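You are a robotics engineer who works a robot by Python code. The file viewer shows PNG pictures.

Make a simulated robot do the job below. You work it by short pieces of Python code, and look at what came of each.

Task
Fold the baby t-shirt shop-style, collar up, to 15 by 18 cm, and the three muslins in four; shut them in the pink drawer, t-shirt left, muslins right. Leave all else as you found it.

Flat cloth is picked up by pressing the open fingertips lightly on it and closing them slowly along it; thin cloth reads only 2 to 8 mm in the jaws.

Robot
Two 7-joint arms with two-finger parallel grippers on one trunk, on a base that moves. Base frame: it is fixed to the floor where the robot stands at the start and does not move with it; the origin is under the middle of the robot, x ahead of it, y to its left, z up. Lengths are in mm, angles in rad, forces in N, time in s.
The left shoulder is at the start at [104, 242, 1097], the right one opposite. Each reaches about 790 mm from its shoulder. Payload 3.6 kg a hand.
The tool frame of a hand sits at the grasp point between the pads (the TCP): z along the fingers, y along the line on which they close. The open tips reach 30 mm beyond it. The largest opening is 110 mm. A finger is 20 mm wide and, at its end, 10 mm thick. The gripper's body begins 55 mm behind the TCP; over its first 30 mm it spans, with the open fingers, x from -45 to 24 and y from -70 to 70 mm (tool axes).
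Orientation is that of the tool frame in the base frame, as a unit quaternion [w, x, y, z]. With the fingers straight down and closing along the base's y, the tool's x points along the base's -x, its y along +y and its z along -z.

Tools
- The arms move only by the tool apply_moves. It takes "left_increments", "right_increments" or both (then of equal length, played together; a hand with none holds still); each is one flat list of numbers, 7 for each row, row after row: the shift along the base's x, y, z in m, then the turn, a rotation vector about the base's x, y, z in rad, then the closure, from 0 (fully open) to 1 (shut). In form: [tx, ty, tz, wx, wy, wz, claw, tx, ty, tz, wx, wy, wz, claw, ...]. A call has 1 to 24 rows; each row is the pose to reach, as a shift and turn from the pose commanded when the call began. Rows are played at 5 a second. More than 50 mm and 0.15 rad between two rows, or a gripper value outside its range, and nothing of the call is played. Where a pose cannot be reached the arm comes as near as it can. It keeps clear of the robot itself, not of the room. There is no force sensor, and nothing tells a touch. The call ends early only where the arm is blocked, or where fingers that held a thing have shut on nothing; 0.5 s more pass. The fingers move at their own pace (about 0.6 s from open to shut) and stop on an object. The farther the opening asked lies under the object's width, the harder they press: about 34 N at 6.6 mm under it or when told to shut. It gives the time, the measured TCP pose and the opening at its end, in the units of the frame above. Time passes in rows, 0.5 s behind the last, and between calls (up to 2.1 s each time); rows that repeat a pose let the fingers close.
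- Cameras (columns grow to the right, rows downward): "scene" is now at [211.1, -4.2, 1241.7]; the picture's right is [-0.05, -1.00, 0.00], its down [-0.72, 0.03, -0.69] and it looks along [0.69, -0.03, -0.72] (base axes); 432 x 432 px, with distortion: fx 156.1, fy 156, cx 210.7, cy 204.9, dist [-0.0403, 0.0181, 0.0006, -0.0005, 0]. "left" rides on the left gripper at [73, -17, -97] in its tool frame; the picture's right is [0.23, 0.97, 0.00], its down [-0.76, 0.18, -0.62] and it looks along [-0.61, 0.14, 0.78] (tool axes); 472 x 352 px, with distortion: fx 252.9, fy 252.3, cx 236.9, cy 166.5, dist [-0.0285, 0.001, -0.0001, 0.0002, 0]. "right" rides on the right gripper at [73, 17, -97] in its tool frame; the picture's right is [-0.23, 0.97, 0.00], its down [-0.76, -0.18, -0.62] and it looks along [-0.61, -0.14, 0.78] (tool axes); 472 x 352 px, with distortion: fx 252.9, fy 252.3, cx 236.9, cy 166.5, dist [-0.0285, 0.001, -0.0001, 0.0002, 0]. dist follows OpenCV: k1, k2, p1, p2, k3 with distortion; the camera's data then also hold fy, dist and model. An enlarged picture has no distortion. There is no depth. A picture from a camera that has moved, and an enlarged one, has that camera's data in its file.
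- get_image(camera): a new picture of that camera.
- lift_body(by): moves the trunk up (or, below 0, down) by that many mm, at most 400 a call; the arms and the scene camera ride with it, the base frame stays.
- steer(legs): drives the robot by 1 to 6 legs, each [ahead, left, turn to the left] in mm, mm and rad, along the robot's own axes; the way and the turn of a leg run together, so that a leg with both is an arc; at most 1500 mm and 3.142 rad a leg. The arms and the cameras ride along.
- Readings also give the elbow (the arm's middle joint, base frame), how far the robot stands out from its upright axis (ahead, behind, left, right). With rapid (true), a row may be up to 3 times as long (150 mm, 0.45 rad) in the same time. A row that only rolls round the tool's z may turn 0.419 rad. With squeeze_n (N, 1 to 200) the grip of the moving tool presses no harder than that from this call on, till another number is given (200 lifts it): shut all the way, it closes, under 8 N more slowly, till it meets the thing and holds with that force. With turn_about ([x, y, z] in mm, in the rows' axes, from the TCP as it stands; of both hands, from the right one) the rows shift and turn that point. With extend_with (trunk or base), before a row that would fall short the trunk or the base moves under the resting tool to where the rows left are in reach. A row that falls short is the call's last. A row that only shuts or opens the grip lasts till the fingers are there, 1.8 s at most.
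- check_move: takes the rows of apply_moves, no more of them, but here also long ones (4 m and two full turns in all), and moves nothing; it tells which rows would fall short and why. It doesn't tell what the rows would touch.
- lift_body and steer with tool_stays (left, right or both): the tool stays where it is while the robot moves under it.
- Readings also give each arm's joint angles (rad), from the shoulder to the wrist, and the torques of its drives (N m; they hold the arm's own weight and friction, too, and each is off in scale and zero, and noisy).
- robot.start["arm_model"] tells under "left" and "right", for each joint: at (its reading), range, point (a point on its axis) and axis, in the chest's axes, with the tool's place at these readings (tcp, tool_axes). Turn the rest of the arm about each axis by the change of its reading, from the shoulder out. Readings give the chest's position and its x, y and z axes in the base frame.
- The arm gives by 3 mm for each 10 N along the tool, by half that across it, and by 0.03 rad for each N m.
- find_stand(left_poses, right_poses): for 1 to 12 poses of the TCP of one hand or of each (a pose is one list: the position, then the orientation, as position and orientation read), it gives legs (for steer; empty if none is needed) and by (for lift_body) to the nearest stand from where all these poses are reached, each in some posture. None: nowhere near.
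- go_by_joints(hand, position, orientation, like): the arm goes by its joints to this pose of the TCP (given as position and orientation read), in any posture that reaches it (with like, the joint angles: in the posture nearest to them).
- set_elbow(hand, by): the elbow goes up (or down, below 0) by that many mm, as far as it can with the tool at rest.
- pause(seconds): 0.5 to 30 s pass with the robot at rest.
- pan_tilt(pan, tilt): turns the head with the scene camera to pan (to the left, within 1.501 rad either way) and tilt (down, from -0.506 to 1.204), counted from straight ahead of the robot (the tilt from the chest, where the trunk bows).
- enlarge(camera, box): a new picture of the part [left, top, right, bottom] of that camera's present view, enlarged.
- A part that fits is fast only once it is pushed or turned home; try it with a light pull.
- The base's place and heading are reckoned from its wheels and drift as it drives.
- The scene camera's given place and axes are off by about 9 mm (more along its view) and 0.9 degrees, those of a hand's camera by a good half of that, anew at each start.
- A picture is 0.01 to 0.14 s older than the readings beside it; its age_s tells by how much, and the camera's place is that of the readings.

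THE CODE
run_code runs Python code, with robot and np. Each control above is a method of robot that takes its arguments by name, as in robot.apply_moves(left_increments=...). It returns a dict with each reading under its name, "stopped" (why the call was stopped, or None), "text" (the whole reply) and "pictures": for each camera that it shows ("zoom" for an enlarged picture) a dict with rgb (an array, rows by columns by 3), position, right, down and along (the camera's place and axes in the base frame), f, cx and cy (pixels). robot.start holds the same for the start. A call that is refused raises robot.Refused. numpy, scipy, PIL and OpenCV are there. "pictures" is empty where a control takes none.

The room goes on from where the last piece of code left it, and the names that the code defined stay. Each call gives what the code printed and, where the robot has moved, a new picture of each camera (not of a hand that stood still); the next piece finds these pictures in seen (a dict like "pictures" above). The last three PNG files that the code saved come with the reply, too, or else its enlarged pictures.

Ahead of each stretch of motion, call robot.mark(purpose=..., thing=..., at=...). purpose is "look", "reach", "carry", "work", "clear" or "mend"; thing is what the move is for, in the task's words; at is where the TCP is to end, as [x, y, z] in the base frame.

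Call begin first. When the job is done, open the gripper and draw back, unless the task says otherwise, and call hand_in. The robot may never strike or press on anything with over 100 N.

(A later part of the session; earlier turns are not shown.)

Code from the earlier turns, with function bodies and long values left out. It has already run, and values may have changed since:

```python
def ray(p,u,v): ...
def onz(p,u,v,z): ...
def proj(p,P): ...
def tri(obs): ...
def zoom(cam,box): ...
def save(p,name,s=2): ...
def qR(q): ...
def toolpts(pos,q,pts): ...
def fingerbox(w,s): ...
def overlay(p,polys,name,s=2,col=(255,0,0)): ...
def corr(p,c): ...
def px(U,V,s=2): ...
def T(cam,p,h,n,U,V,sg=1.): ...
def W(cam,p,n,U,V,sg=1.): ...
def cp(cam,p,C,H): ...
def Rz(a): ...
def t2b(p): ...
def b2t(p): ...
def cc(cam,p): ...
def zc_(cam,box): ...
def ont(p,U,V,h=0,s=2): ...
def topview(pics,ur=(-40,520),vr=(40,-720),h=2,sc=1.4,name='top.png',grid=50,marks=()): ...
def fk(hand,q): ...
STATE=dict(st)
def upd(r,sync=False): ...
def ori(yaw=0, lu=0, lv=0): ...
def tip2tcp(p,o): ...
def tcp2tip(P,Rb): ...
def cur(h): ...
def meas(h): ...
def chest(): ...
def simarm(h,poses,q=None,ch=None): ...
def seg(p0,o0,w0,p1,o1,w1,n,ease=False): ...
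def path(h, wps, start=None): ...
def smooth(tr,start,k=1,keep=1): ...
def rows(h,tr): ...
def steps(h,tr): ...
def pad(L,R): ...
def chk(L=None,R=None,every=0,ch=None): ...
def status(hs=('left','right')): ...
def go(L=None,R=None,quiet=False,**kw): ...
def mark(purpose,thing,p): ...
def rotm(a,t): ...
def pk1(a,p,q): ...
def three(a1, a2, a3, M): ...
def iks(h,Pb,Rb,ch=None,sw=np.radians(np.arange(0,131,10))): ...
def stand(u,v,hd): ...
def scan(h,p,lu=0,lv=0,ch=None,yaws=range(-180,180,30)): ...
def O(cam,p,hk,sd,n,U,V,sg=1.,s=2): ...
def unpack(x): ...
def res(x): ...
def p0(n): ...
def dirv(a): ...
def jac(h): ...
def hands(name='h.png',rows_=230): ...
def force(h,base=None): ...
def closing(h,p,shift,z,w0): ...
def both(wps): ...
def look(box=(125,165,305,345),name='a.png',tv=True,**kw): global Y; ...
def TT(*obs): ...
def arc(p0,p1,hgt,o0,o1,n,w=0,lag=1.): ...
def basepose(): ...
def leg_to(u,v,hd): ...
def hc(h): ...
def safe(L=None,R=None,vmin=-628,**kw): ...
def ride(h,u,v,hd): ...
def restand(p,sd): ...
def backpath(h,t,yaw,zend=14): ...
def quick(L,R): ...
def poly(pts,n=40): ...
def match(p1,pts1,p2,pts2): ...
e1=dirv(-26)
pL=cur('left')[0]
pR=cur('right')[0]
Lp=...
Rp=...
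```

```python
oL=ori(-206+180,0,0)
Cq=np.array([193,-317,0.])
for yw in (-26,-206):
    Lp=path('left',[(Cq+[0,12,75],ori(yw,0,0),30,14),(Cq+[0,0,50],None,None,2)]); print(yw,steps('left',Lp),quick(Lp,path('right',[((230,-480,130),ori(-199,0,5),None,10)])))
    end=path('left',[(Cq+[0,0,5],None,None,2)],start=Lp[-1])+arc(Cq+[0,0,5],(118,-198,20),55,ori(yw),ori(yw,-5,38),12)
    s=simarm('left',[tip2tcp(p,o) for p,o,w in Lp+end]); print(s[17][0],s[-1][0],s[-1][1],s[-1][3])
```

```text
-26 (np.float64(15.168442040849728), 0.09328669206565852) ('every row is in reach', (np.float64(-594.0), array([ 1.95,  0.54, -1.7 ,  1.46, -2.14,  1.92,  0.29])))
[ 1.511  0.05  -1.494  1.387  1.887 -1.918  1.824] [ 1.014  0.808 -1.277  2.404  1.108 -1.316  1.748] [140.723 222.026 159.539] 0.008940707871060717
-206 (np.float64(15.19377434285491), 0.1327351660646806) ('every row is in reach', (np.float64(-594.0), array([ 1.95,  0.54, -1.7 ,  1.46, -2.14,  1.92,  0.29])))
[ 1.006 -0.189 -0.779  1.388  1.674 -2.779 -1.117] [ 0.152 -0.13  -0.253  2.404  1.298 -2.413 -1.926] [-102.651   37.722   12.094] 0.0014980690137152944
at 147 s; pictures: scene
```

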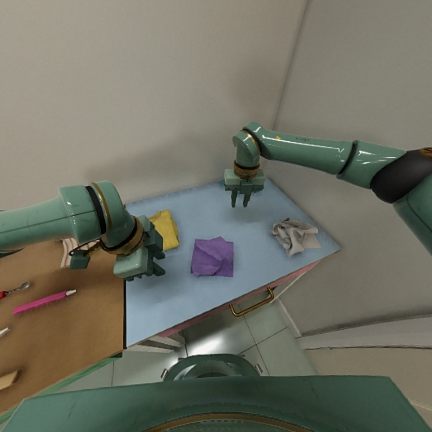

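```python
Lp=path('left',[(Cq+[0,12,75],ori(-26,0,0),30,12),(Cq+[0,0,45],None,None,2)]); Lp=smooth(Lp,cur('left')[0])
Rp=path('right',[((235,-500,105),ori(-215,0,4),None,7)])
mark('reach','purple muslin',Cq); r=safe(Lp,Rp); hands(rows_=240)
```

```text
t 150.1
left tip [ 193.2 -316.9   44.4] d [ 0.2  0.1 -0.6] rot 0.003 w 30.0 elb [198. -27. 260.] q [ 1.6   0.06 -1.49  1.43  2.   -1.96  1.87] tq [15.5 -1.1  6.6  0.4  0.1 -0.  -0.1]
right tip [ 235.6 -499.5  105.2] d [0.6 0.5 0.2] rot 0.004 w 28.9 elb [ -30. -599.  338.] q [ 1.88  0.56 -1.67  1.41 -2.17  1.89  0.52] tq [17.8  0.6  4.3 -0.5 -0.1 -0.   0.1]
at 150 s; pictures: scene, right, left, h.png
```

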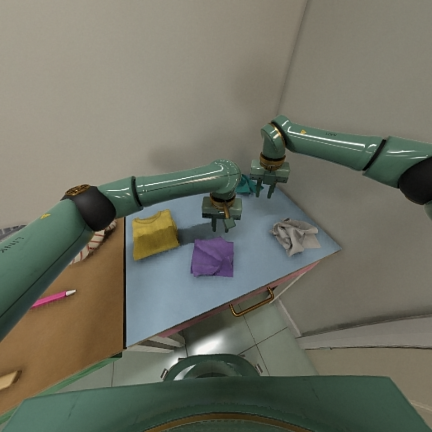

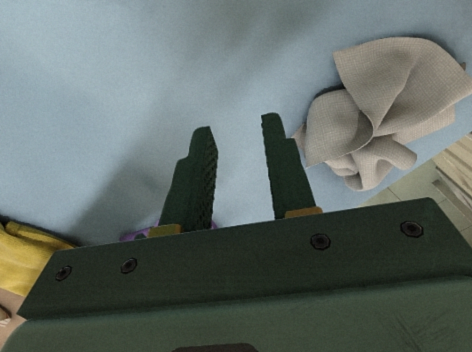

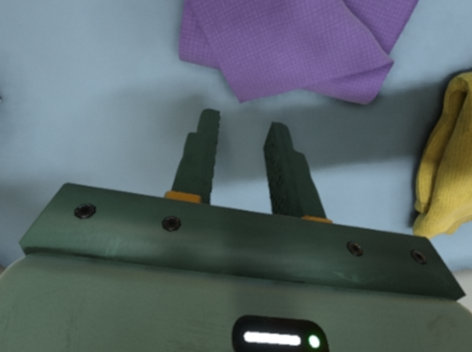

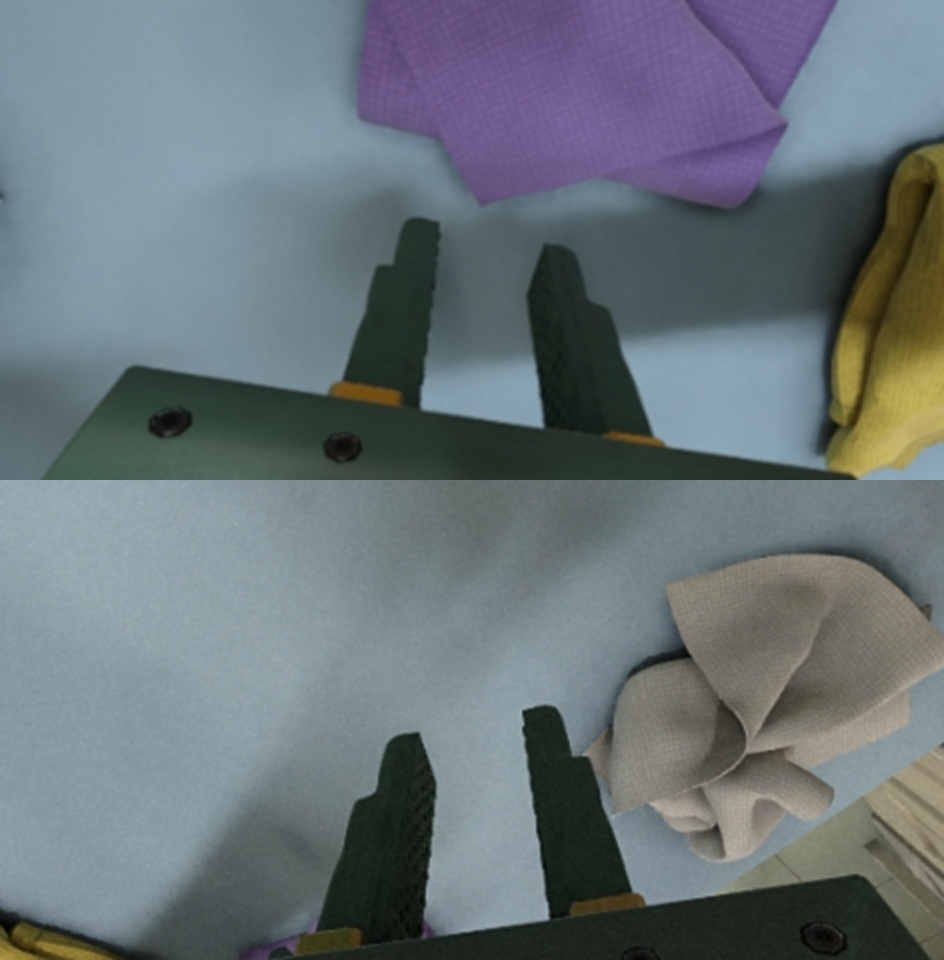

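```python
pl=hc('left'); g1=hc('right'); g1z=zc_('right',[280,20,472,200])
print('C',TT((pl,482,206),(Y,481,248)),'foldR',TT((pl,359,119),(Y,606,304)),'foldL',TT((pl,737,208),(Y,242,274)),'flapL',TT((pl,787,125),(Y,240,338)))
print(TT((pl,440,137),(Y,537,298)),TT((pl,605,177),(Y,375,283)))
```

```text
C (array([ 189.1, -316.3,   14.5]), [0.3, 0.3]) foldR (array([ 151.9, -347.7,   14.6]), [0.9, 0.9]) foldL (array([ 210.7, -230.6,   13.3]), [0.5, 0.5]) flapL (array([ 181.4, -221.6,   21.7]), [0.3, 0.3])
(array([ 161.3, -324.4,   18.7]), [1.1, 1.1]) (array([ 188.9, -274.5,   14.6]), [0.7, 0.7])
at 150 s; pictures: 338_zoom.png
```

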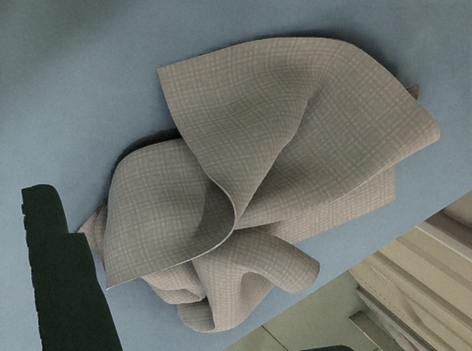

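```python
gL=np.array([186,-310,0.])
r=safe(path('left',[(gL+[0,0,22],None,34,2),(gL+[0,0,4],None,None,3)])); save(hc('left'),'a.png')
mark('mend','purple muslin',gL)
r=go(closing('left',gL,[0,0,0],4,34)); save(hc('left'),'b.png')
```

```text
t 151.4
left tip [ 186.4 -310.1    5.8] d [ 0.4 -0.1  1.8] rot 0.004 w 33.7 elb [192. -20. 233.] q [ 1.51  0.07 -1.5   1.44  1.9  -1.92  1.86] tq [13.3 -2.3  5.1  0.9  0.2  0.1 -0.1]
t 154.6
left tip [ 186.  -309.9    5.6] d [0.  0.1 1.6] rot 0.006 w 1.5 elb [193. -20. 232.] q [ 1.51  0.08 -1.5   1.45  1.89 -1.92  1.85] tq [13.1 -0.4  5.4  0.8 -0.  -0.1 -0.1]
at 155 s; pictures: scene, left, a.png, b.png
```

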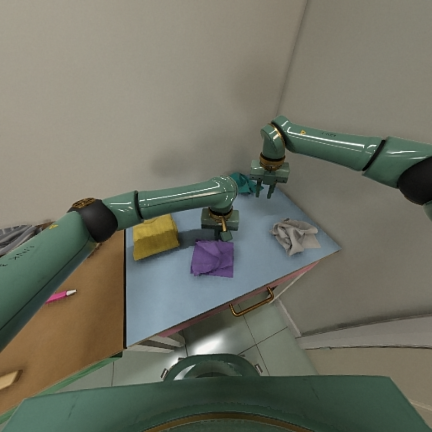

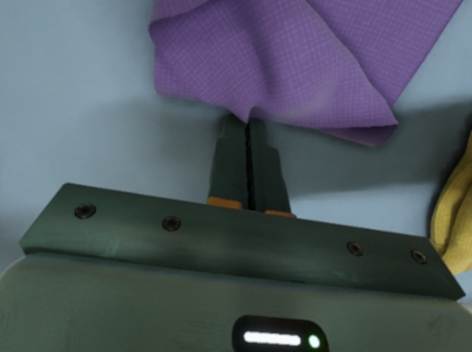

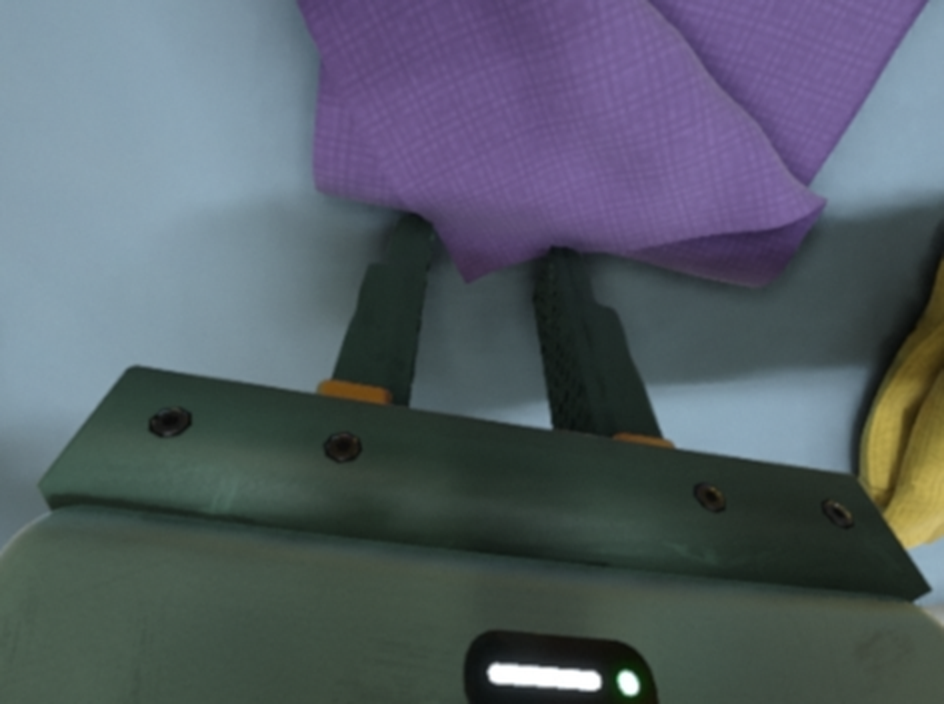

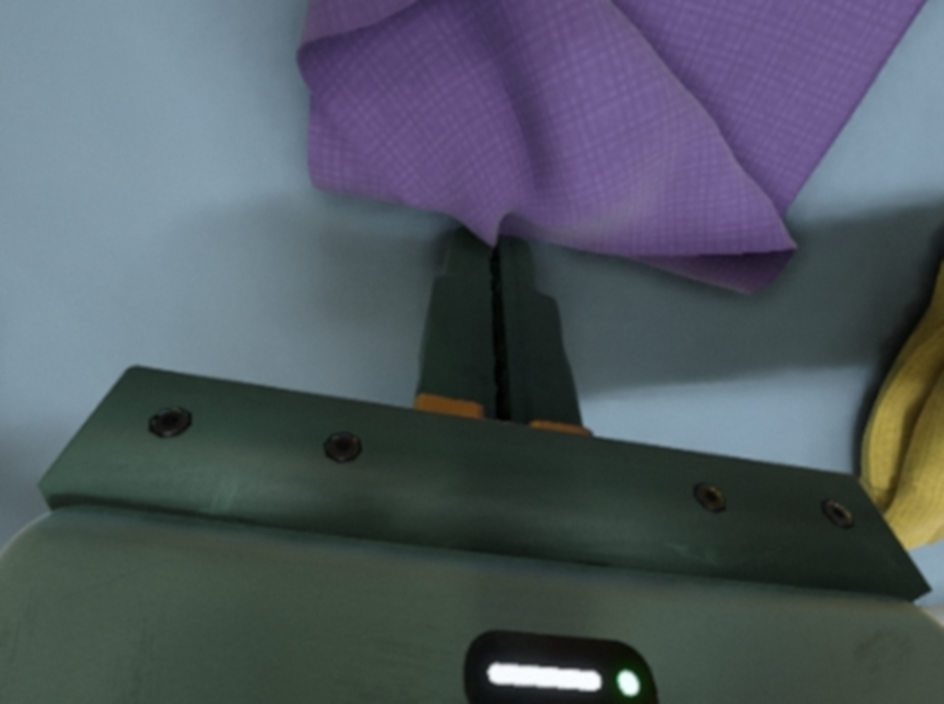

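```python
fL=arc((186,-310,6),(110,-201,24),62,ori(-26),ori(-26,-14,36),13)
print(quick(fL,None)); mark('work','purple muslin',(110,-201,24))
r=safe(fL); look(box=(170,210,260,300),ur=(20,260),vr=(-150,-400),sc=3.4,grid=20); save(hc('left'),'b.png')
```

```text
('every row is in reach', None)
t 157.6
left tip [ 109.8 -200.5   23.5] d [-0.2  0.5 -0.5] rot 0.005 w 1.5 elb [154. 200. 162.] q [ 1.1   0.74 -1.44  2.48  0.92 -1.5   2.  ] tq [ 8.4  1.7  5.3  2.8 -0.5  0.2 -0.1]
at 158 s; pictures: scene, left, a.png, top.png, b.png
```

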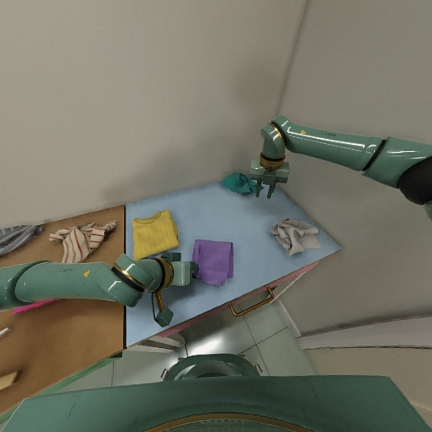

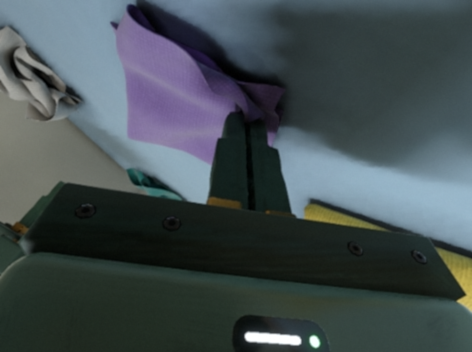

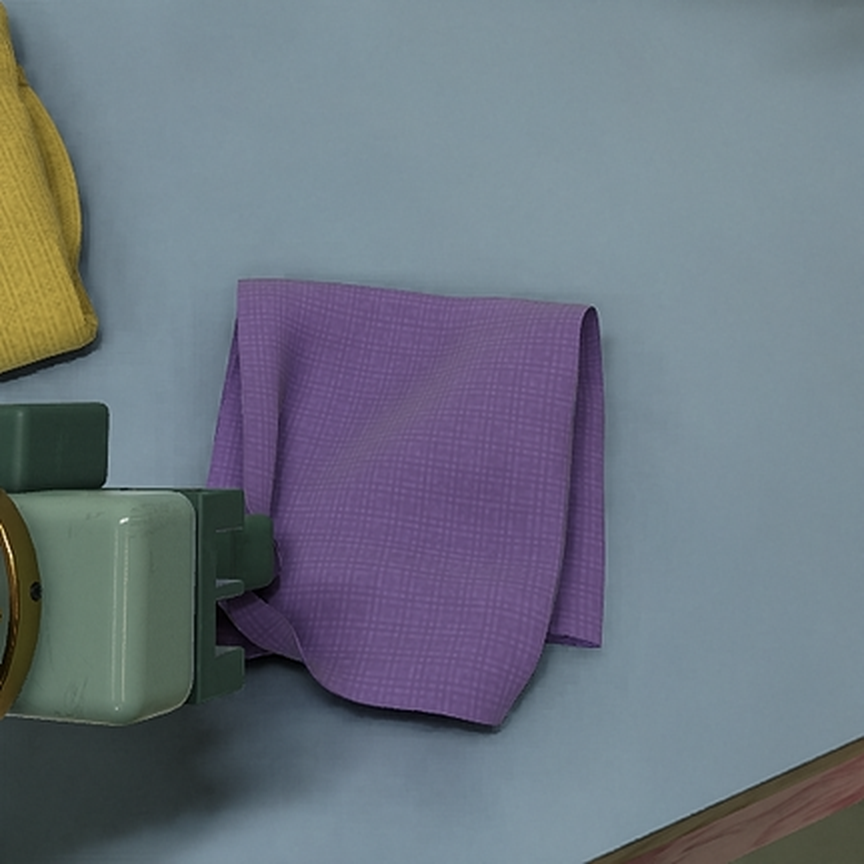

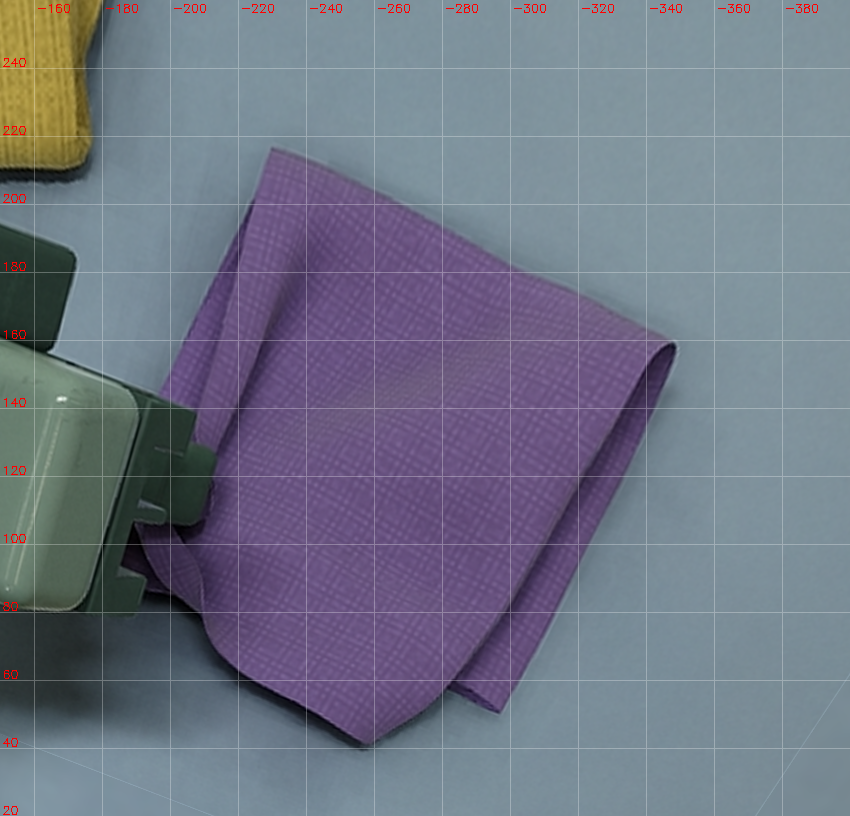

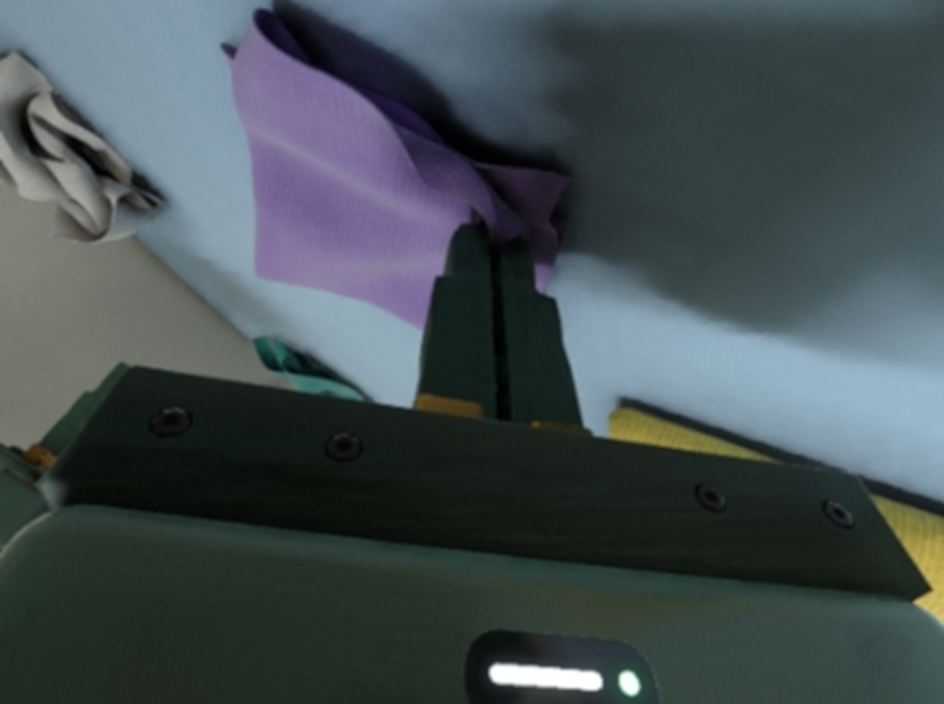

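```python
p=np.array([116,-212,27.]); o=cur('left')[1]
Lp=path('left',[(p,None,None,2),(p,None,22,3),(p+[-2,25,12],ori(-26,-8,26),None,3),((125,-140,100),ori(-26,0,8),30,5)])
print(quick(Lp,None)); mark('clear','purple muslin',(125,-140,100))
r=safe(Lp); look(box=(170,210,260,300),ur=(20,260),vr=(-150,-400),sc=3.4,grid=20); save(hc('left'),'b.png')
```

```text
('every row is in reach', None)
t 161.1
left tip [ 124.9 -139.4  100.3] d [-0.1  0.6  0.3] rot 0.002 w 28.1 elb [212. 166. 290.] q [ 1.67  0.69 -1.44  2.35  2.07 -1.88  2.12] tq [10.9  0.   6.3 -0.6 -0.2  0.1 -0. ]
at 161 s; pictures: scene, left, a.png, top.png, b.png
```

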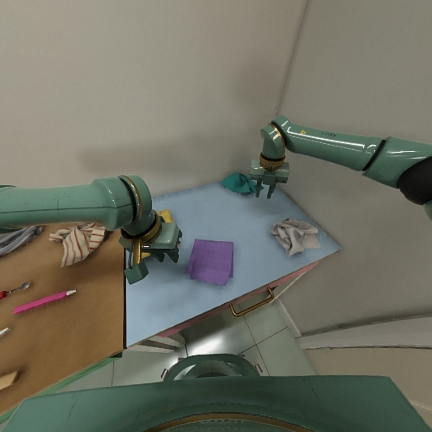

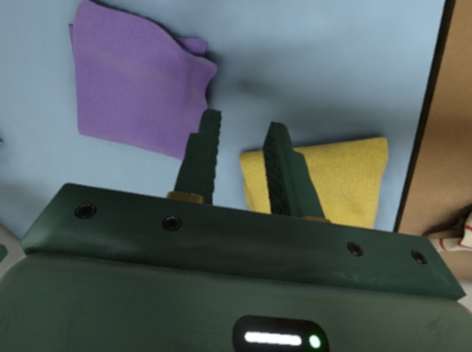

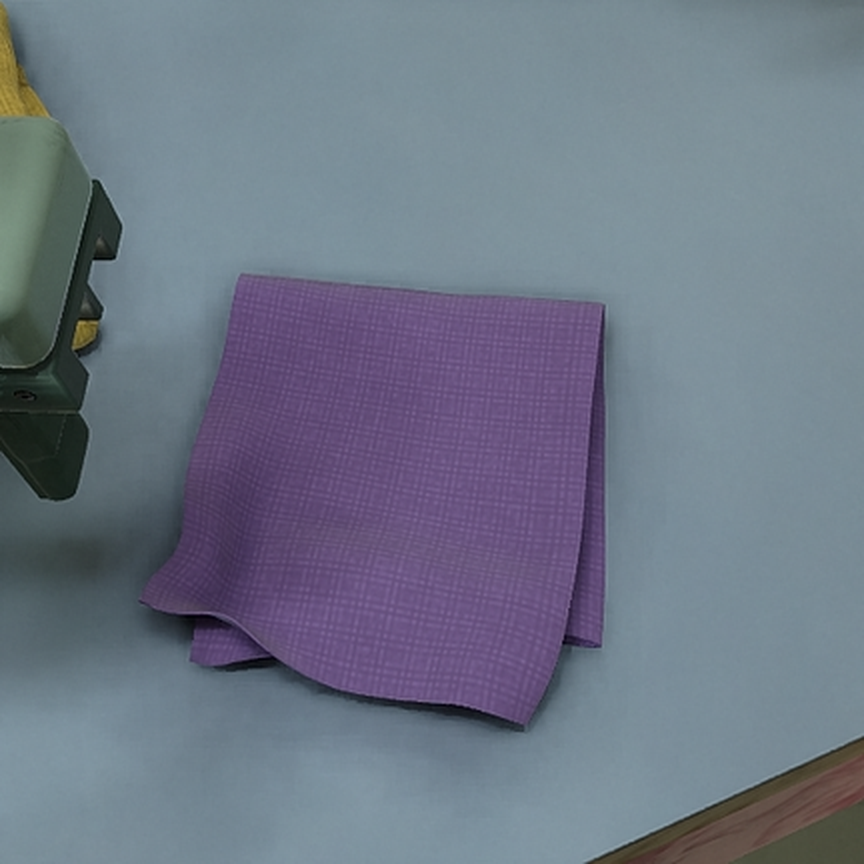

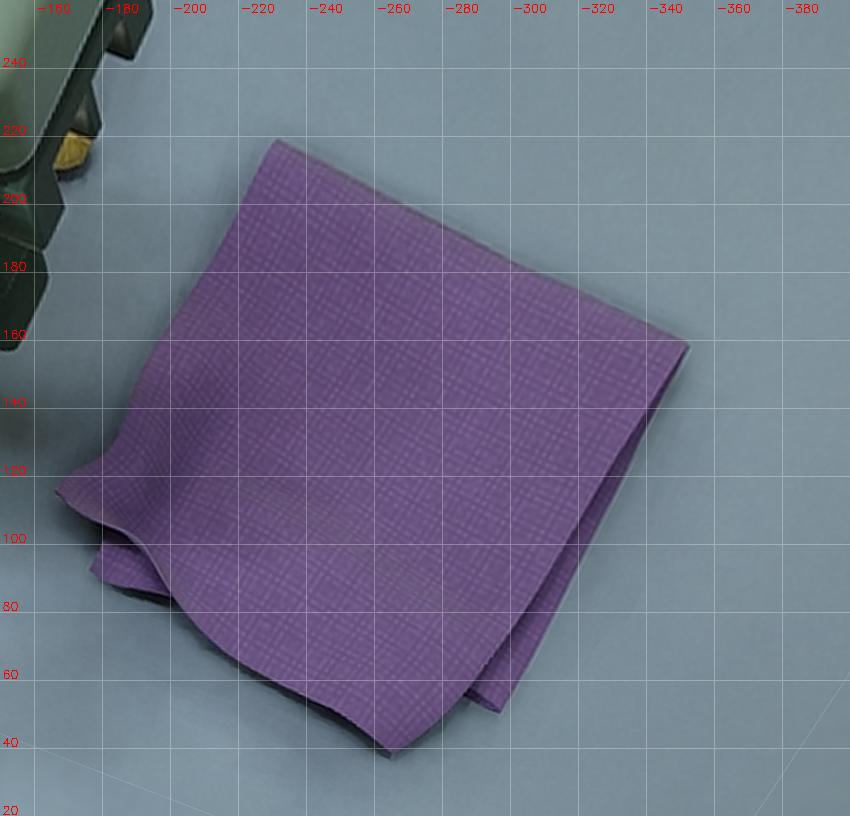

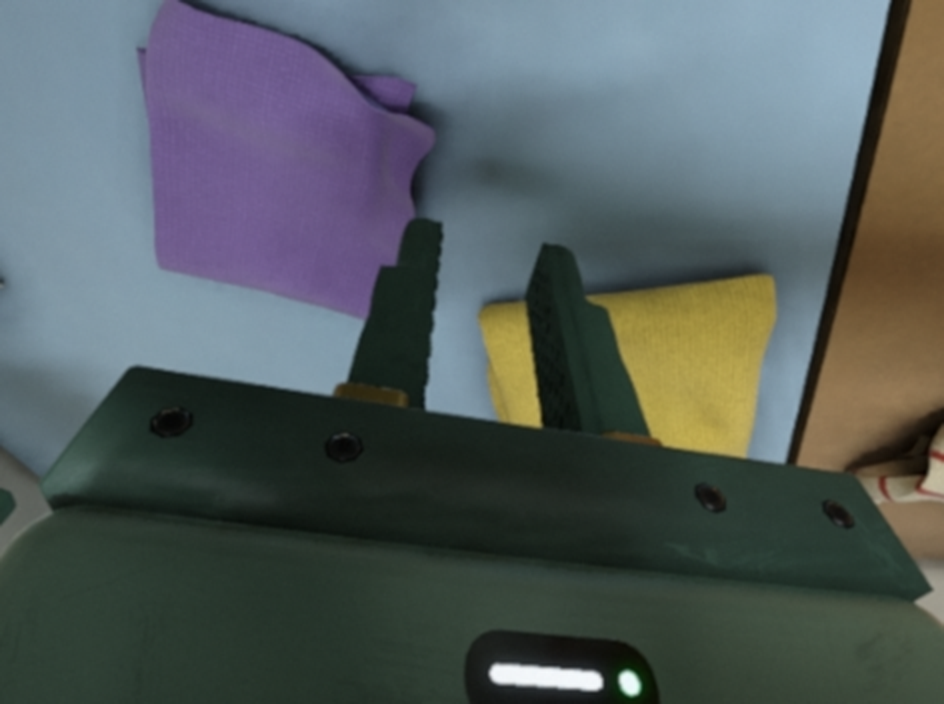

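```python
pl=hc('left'); print(TT((pl,172,2),(Y,524,727)),TT((pl,435,135),(Y,138,601)),TT((pl,415,84),(Y,190,662)))
gR=np.array([48,-266,0.]); oR=ori(-206,0,0)
Rp=path('right',[((75,-300,70),oR,32,10),(gR+[0,0,30],None,None,3),(gR+[0,0,4],None,None,3)]); Rp=smooth(Rp,cur('right')[0],k=2,keep=4)
Lp=path('left',[((150,-90,110),ori(-26,0,4),None,6)])
print(quick(Lp,Rp)); mark('mend','purple muslin',gR); r=safe(Lp,Rp); save(hc('right'),'b.png')
```

```text
(array([  37.9, -265. ,    4.3]), [0.8, 0.8]) (array([ 107.3, -166.6,   22.5]), [0.3, 0.3]) (array([  91.9, -176.1,    0. ]), [0.6, 0.6])
('every row is in reach', (np.float64(-609.0), array([ 1.57,  0.37, -1.7 ,  2.18, -2.46,  1.84,  1.37])))
t 164.6
left tip [150.  -89.6 109.8] d [-0.   0.4 -0.2] rot 0.008 w 28.1 elb [197. 211. 305.] q [ 1.72  0.84 -1.44  2.34  2.18 -1.93  2.  ] tq [10.4  0.6  6.  -1.2 -0.1  0.1 -0.2]
right tip [  48.  -265.     6.6] d [-0.   1.   2.6] rot 0.011 w 31.4 elb [   1. -550.  249.] q [ 1.57  0.37 -1.7   2.19 -2.46  1.84  1.39] tq [ 9.5  0.2  2.   2.   0.  -0.2  0.1]
at 165 s; pictures: scene, right, left, b.png
```

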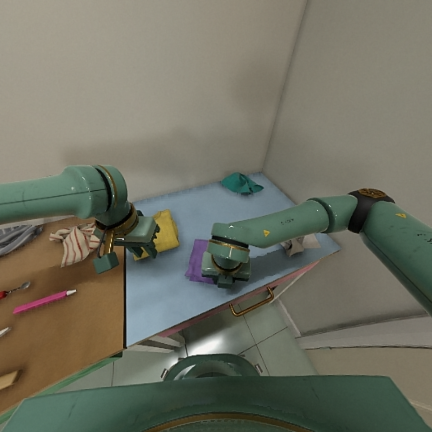

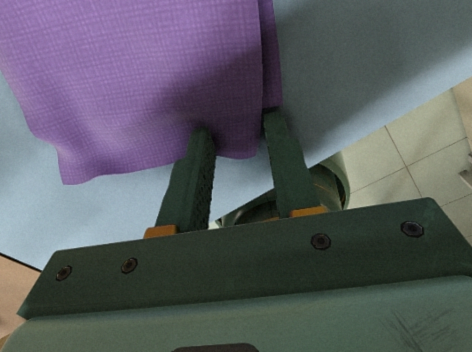

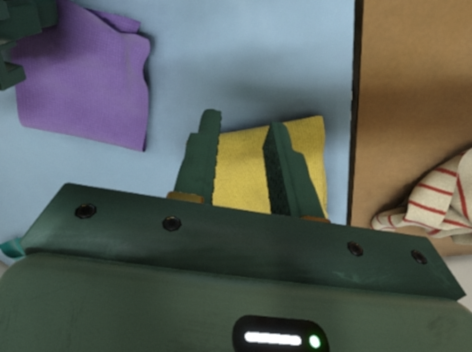

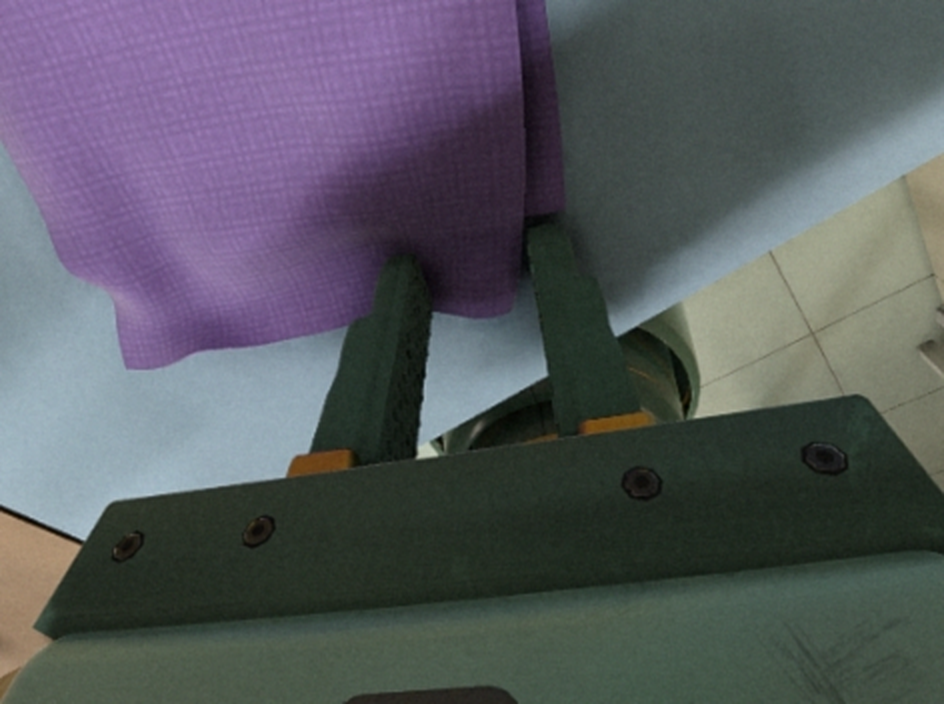

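```python
r=go(None,closing('right',gR,[0,0,0],4,32))
if STATE['right_width']>1:
    Rp=path('right',[((58,-275,38),None,None,2),((92,-308,58),None,None,3),((72,-298,30),None,None,2),((66,-294,16),None,None,2)]); Rp=smooth(Rp,cur('right')[0])
    r=safe(None,Rp)
hands(rows_=240); look(box=(170,210,260,300),ur=(20,260),vr=(-150,-400),sc=3.4,grid=20)
```

```text
t 171.6
right tip [  48.2 -264.5    6.4] d [0.2 1.5 2.4] rot 0.011 w 4.1 elb [   1. -550.  249.] q [ 1.57  0.37 -1.7   2.19 -2.46  1.84  1.39] tq [10.5  0.4  2.1  1.8  0.2  0.2  0.1]
t 173.9
right tip [  65.4 -293.2   16.3] d [-0.6  0.8  0.3] rot 0.007 w 2.2 elb [ -12. -572.  261.] q [ 1.61  0.45 -1.68  2.17 -2.4   1.83  1.28] tq [12.6 -0.   3.7  2.4 -0.2 -0.   0.2]
at 174 s; pictures: scene, right, h.png, a.png, top.png
```

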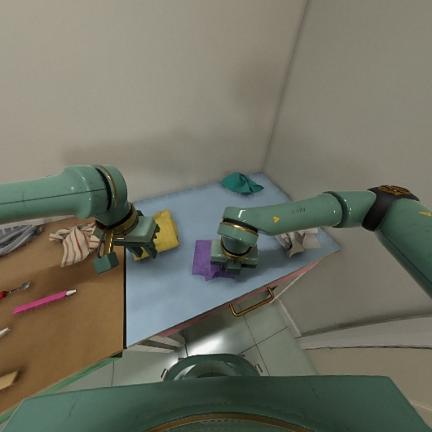

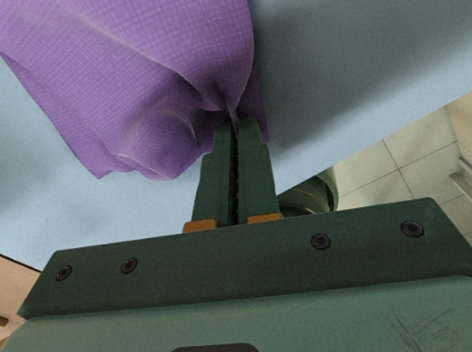

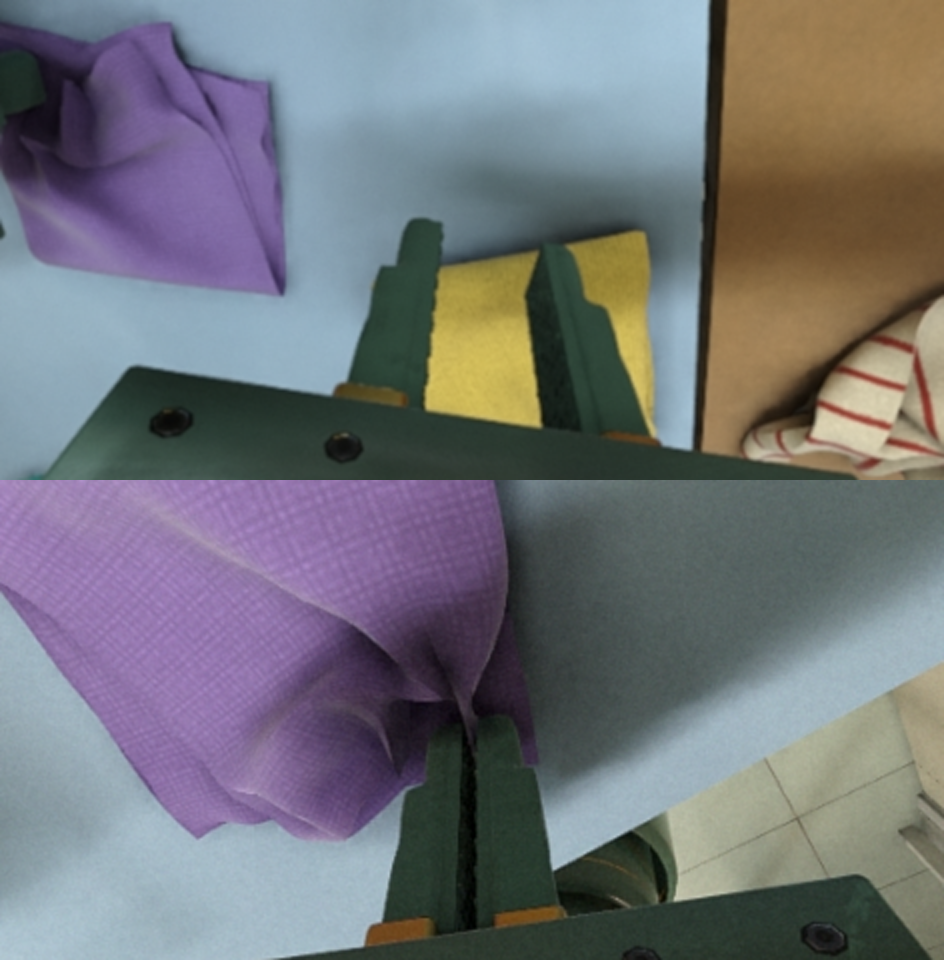

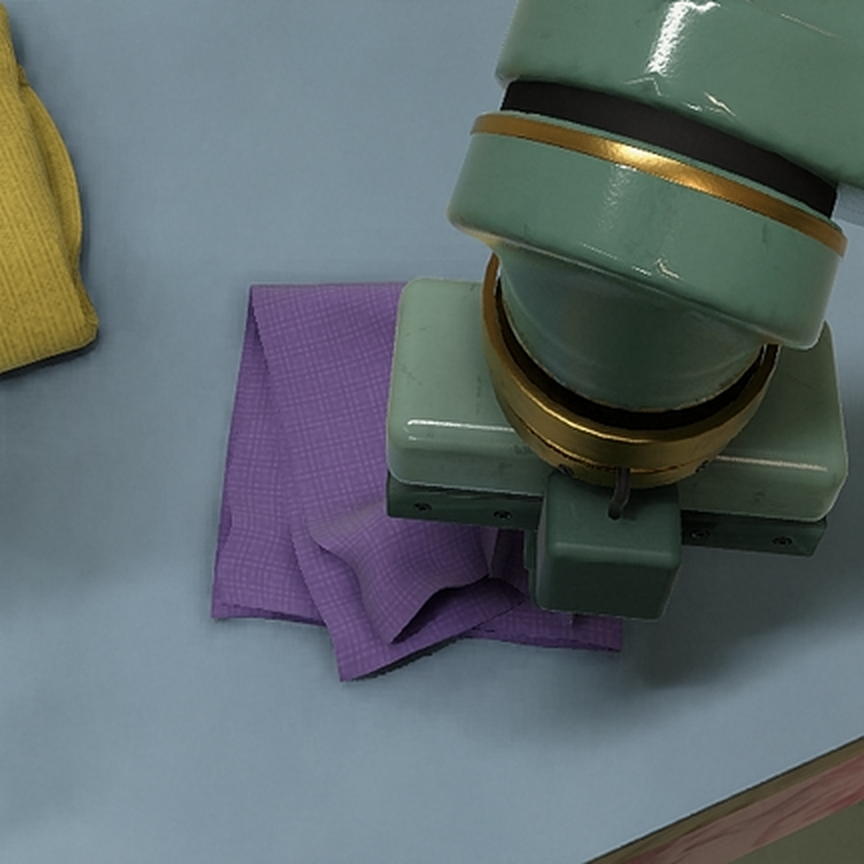

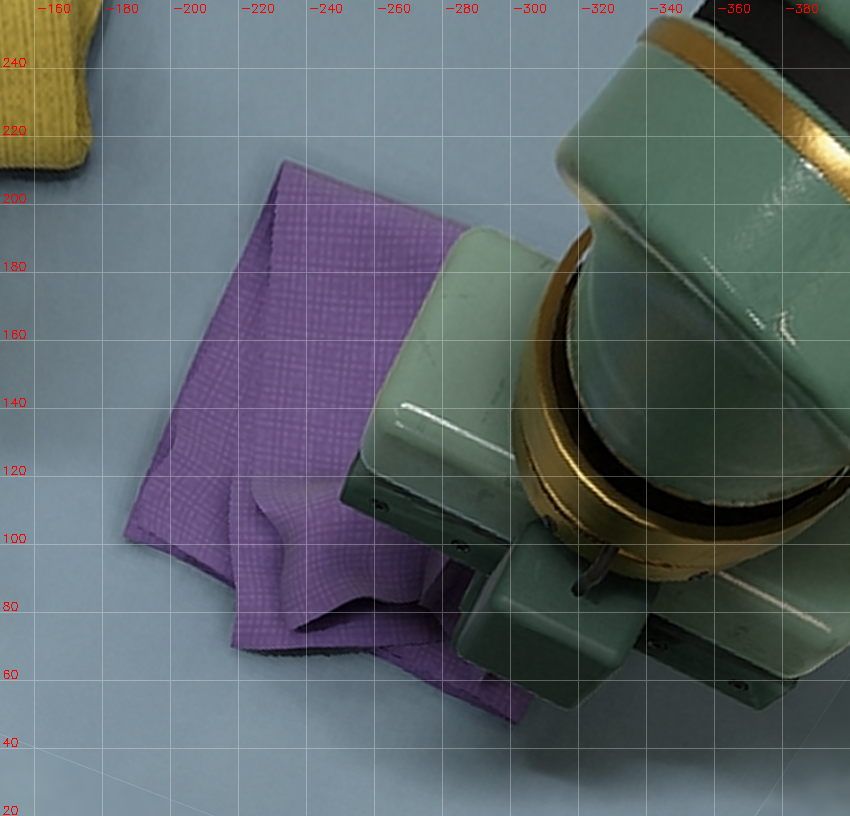

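```python
p=np.array([66,-293,11.])
Rp=path('right',[(p,None,None,1),(p+[2,4,0],None,30,3),(p+[0,8,40],None,None,2),((72,-235,60),None,None,3)])
mark('mend','purple muslin',(72,-235,60)); r=safe(None,Rp); hands(rows_=240); look(box=(170,210,260,300),ur=(20,260),vr=(-150,-400),sc=3.4,grid=20)
```

```text
t 176.1
right tip [  71.7 -234.3   60. ] d [-0.3  0.7  0. ] rot 0.005 w 30.0 elb [  27. -520.  282.] q [ 1.68  0.25 -1.6   2.1  -2.34  1.93  1.35] tq [13.3 -0.   4.3  1.2 -0.  -0.   0.1]
at 176 s; pictures: scene, right, h.png, a.png, top.png
```

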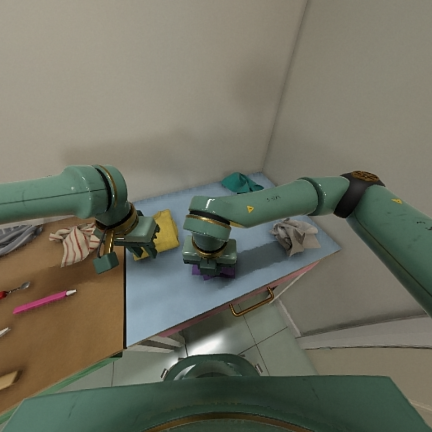

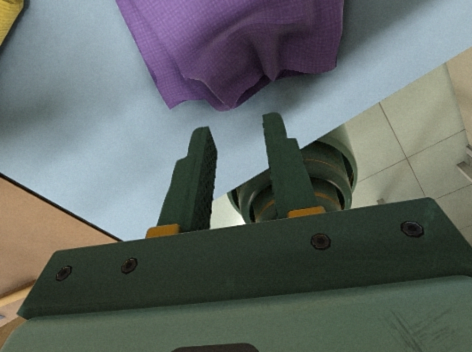

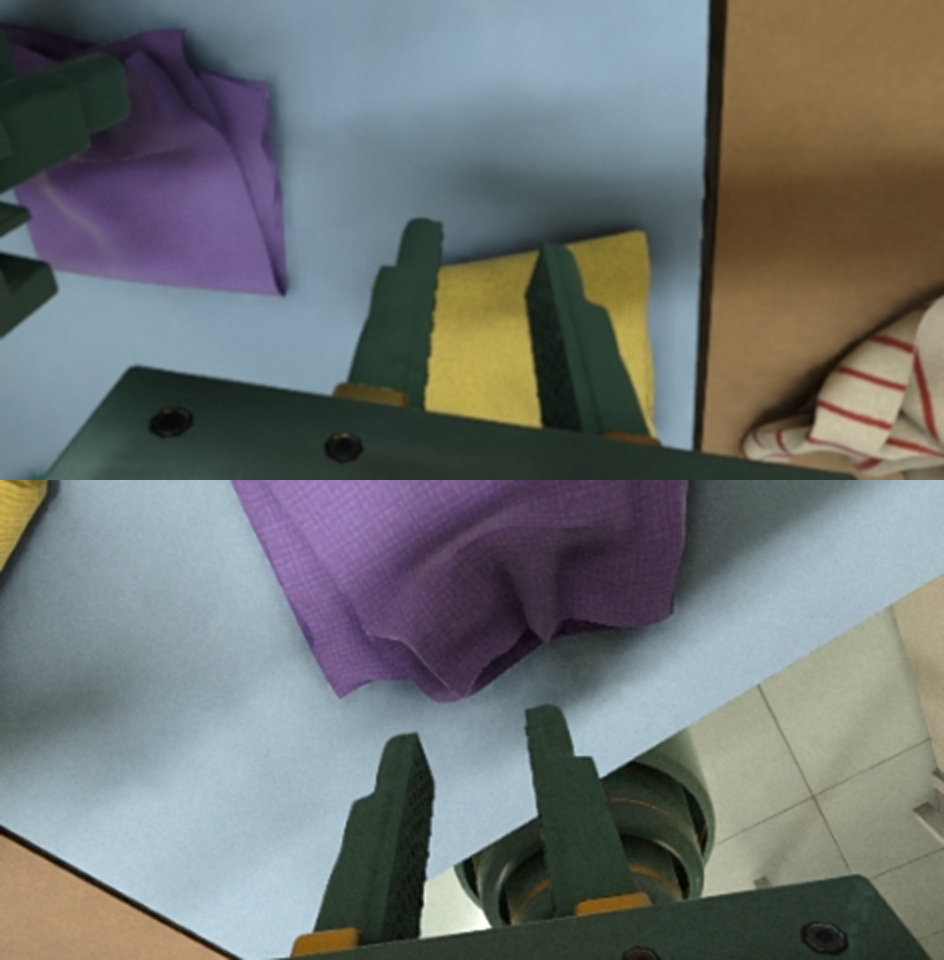

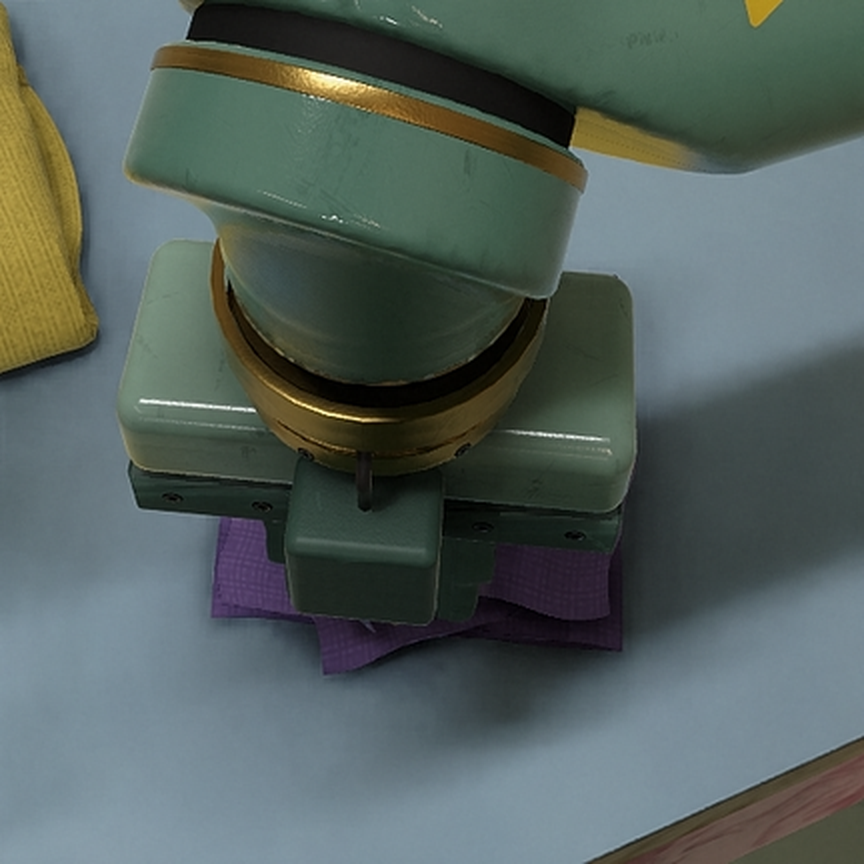

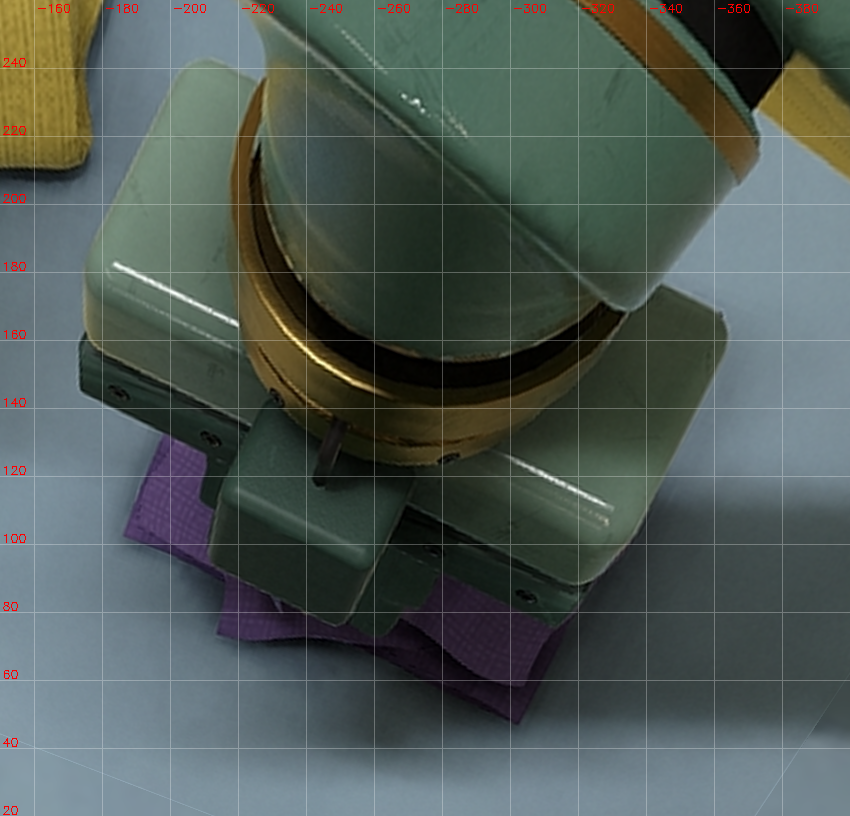

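```python
import inspect
status()
```

```text
left tip [150.3 -89.7 109.7] d [ 0.3  0.3 -0.3] rot 0.008 w 28.1 elb [197. 211. 305.] q [ 1.72  0.84 -1.44  2.34  2.18 -1.93  2.  ] tq [10.6  0.7  6.4 -0.6 -0.1  0.1 -0.1]
right tip [  71.7 -234.3   60. ] d [-0.3  0.7  0. ] rot 0.005 w 30.0 elb [  27. -520.  282.] q [ 1.68  0.25 -1.6   2.1  -2.34  1.93  1.35] tq [13.3 -0.   4.3  1.2 -0.  -0.   0.1]
at 176 s; pictures: none, as the robot has not moved
```

```python
look(box=(125,165,305,345))
PR=hc('right'); save(PR,'r.png')
```

```text
at 176 s; pictures: a.png, top.png, r.png
```

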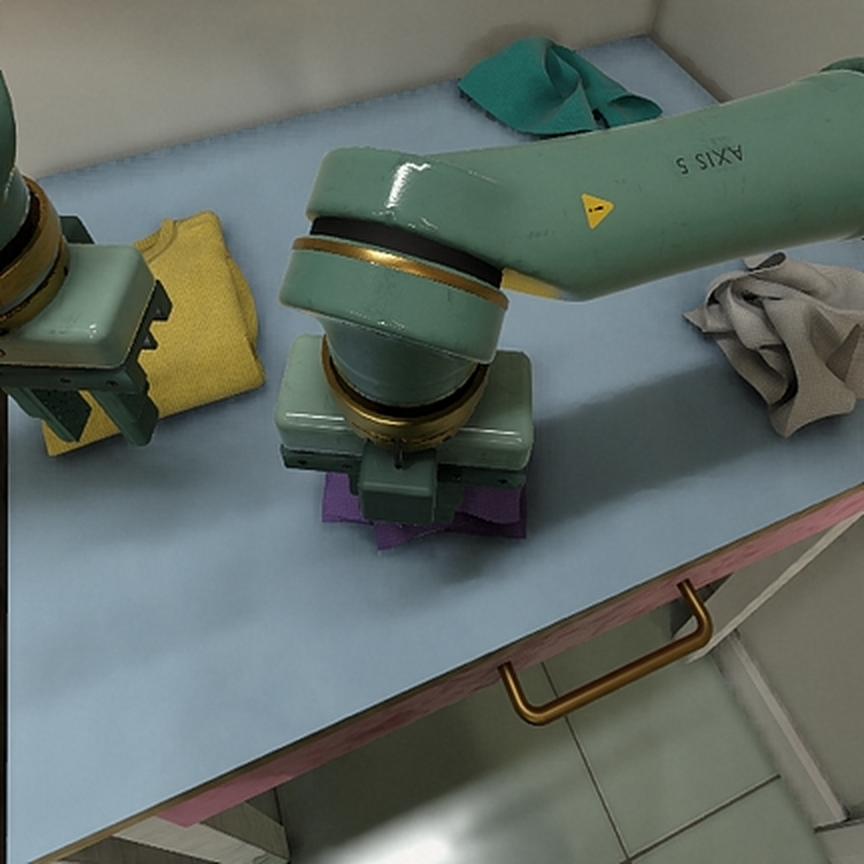

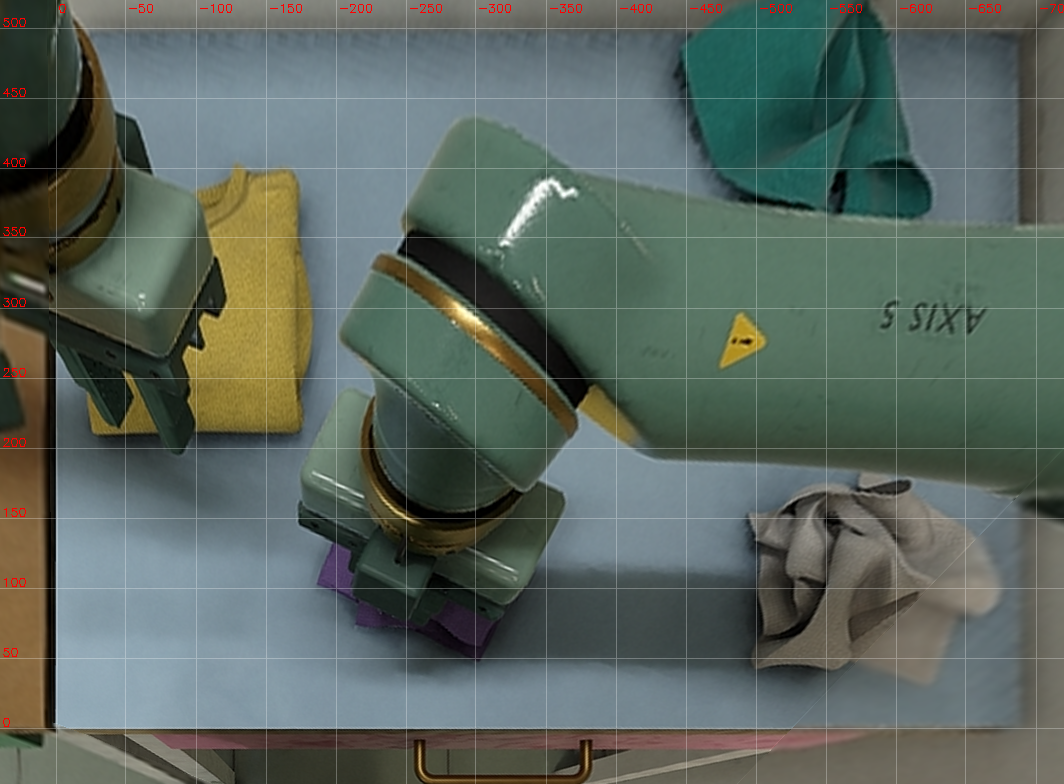

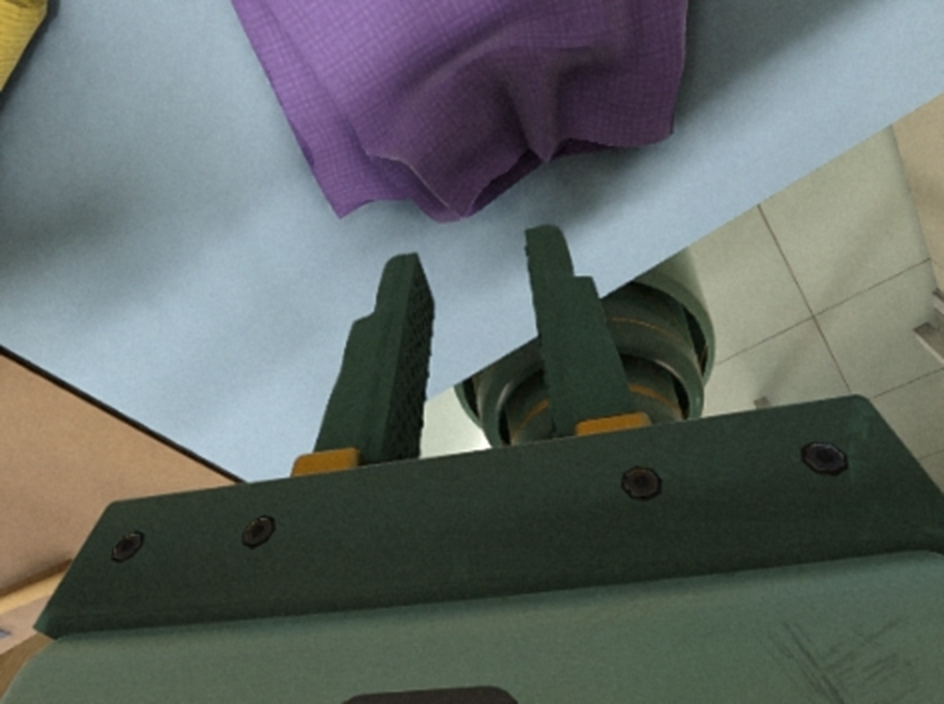

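```python
ZR=zc_('right',(100,0,360,160)); save(ZR,'zr.png')
PL=hc('left'); save(PL,'l.png')
topview([PR],ur=(20,240),vr=(-150,-380),sc=4,h=5,grid=20)
print(ZR['rgb'].shape)
```

```text
(351, 472, 3)
at 176 s; pictures: zr.png, l.png, top.png
```

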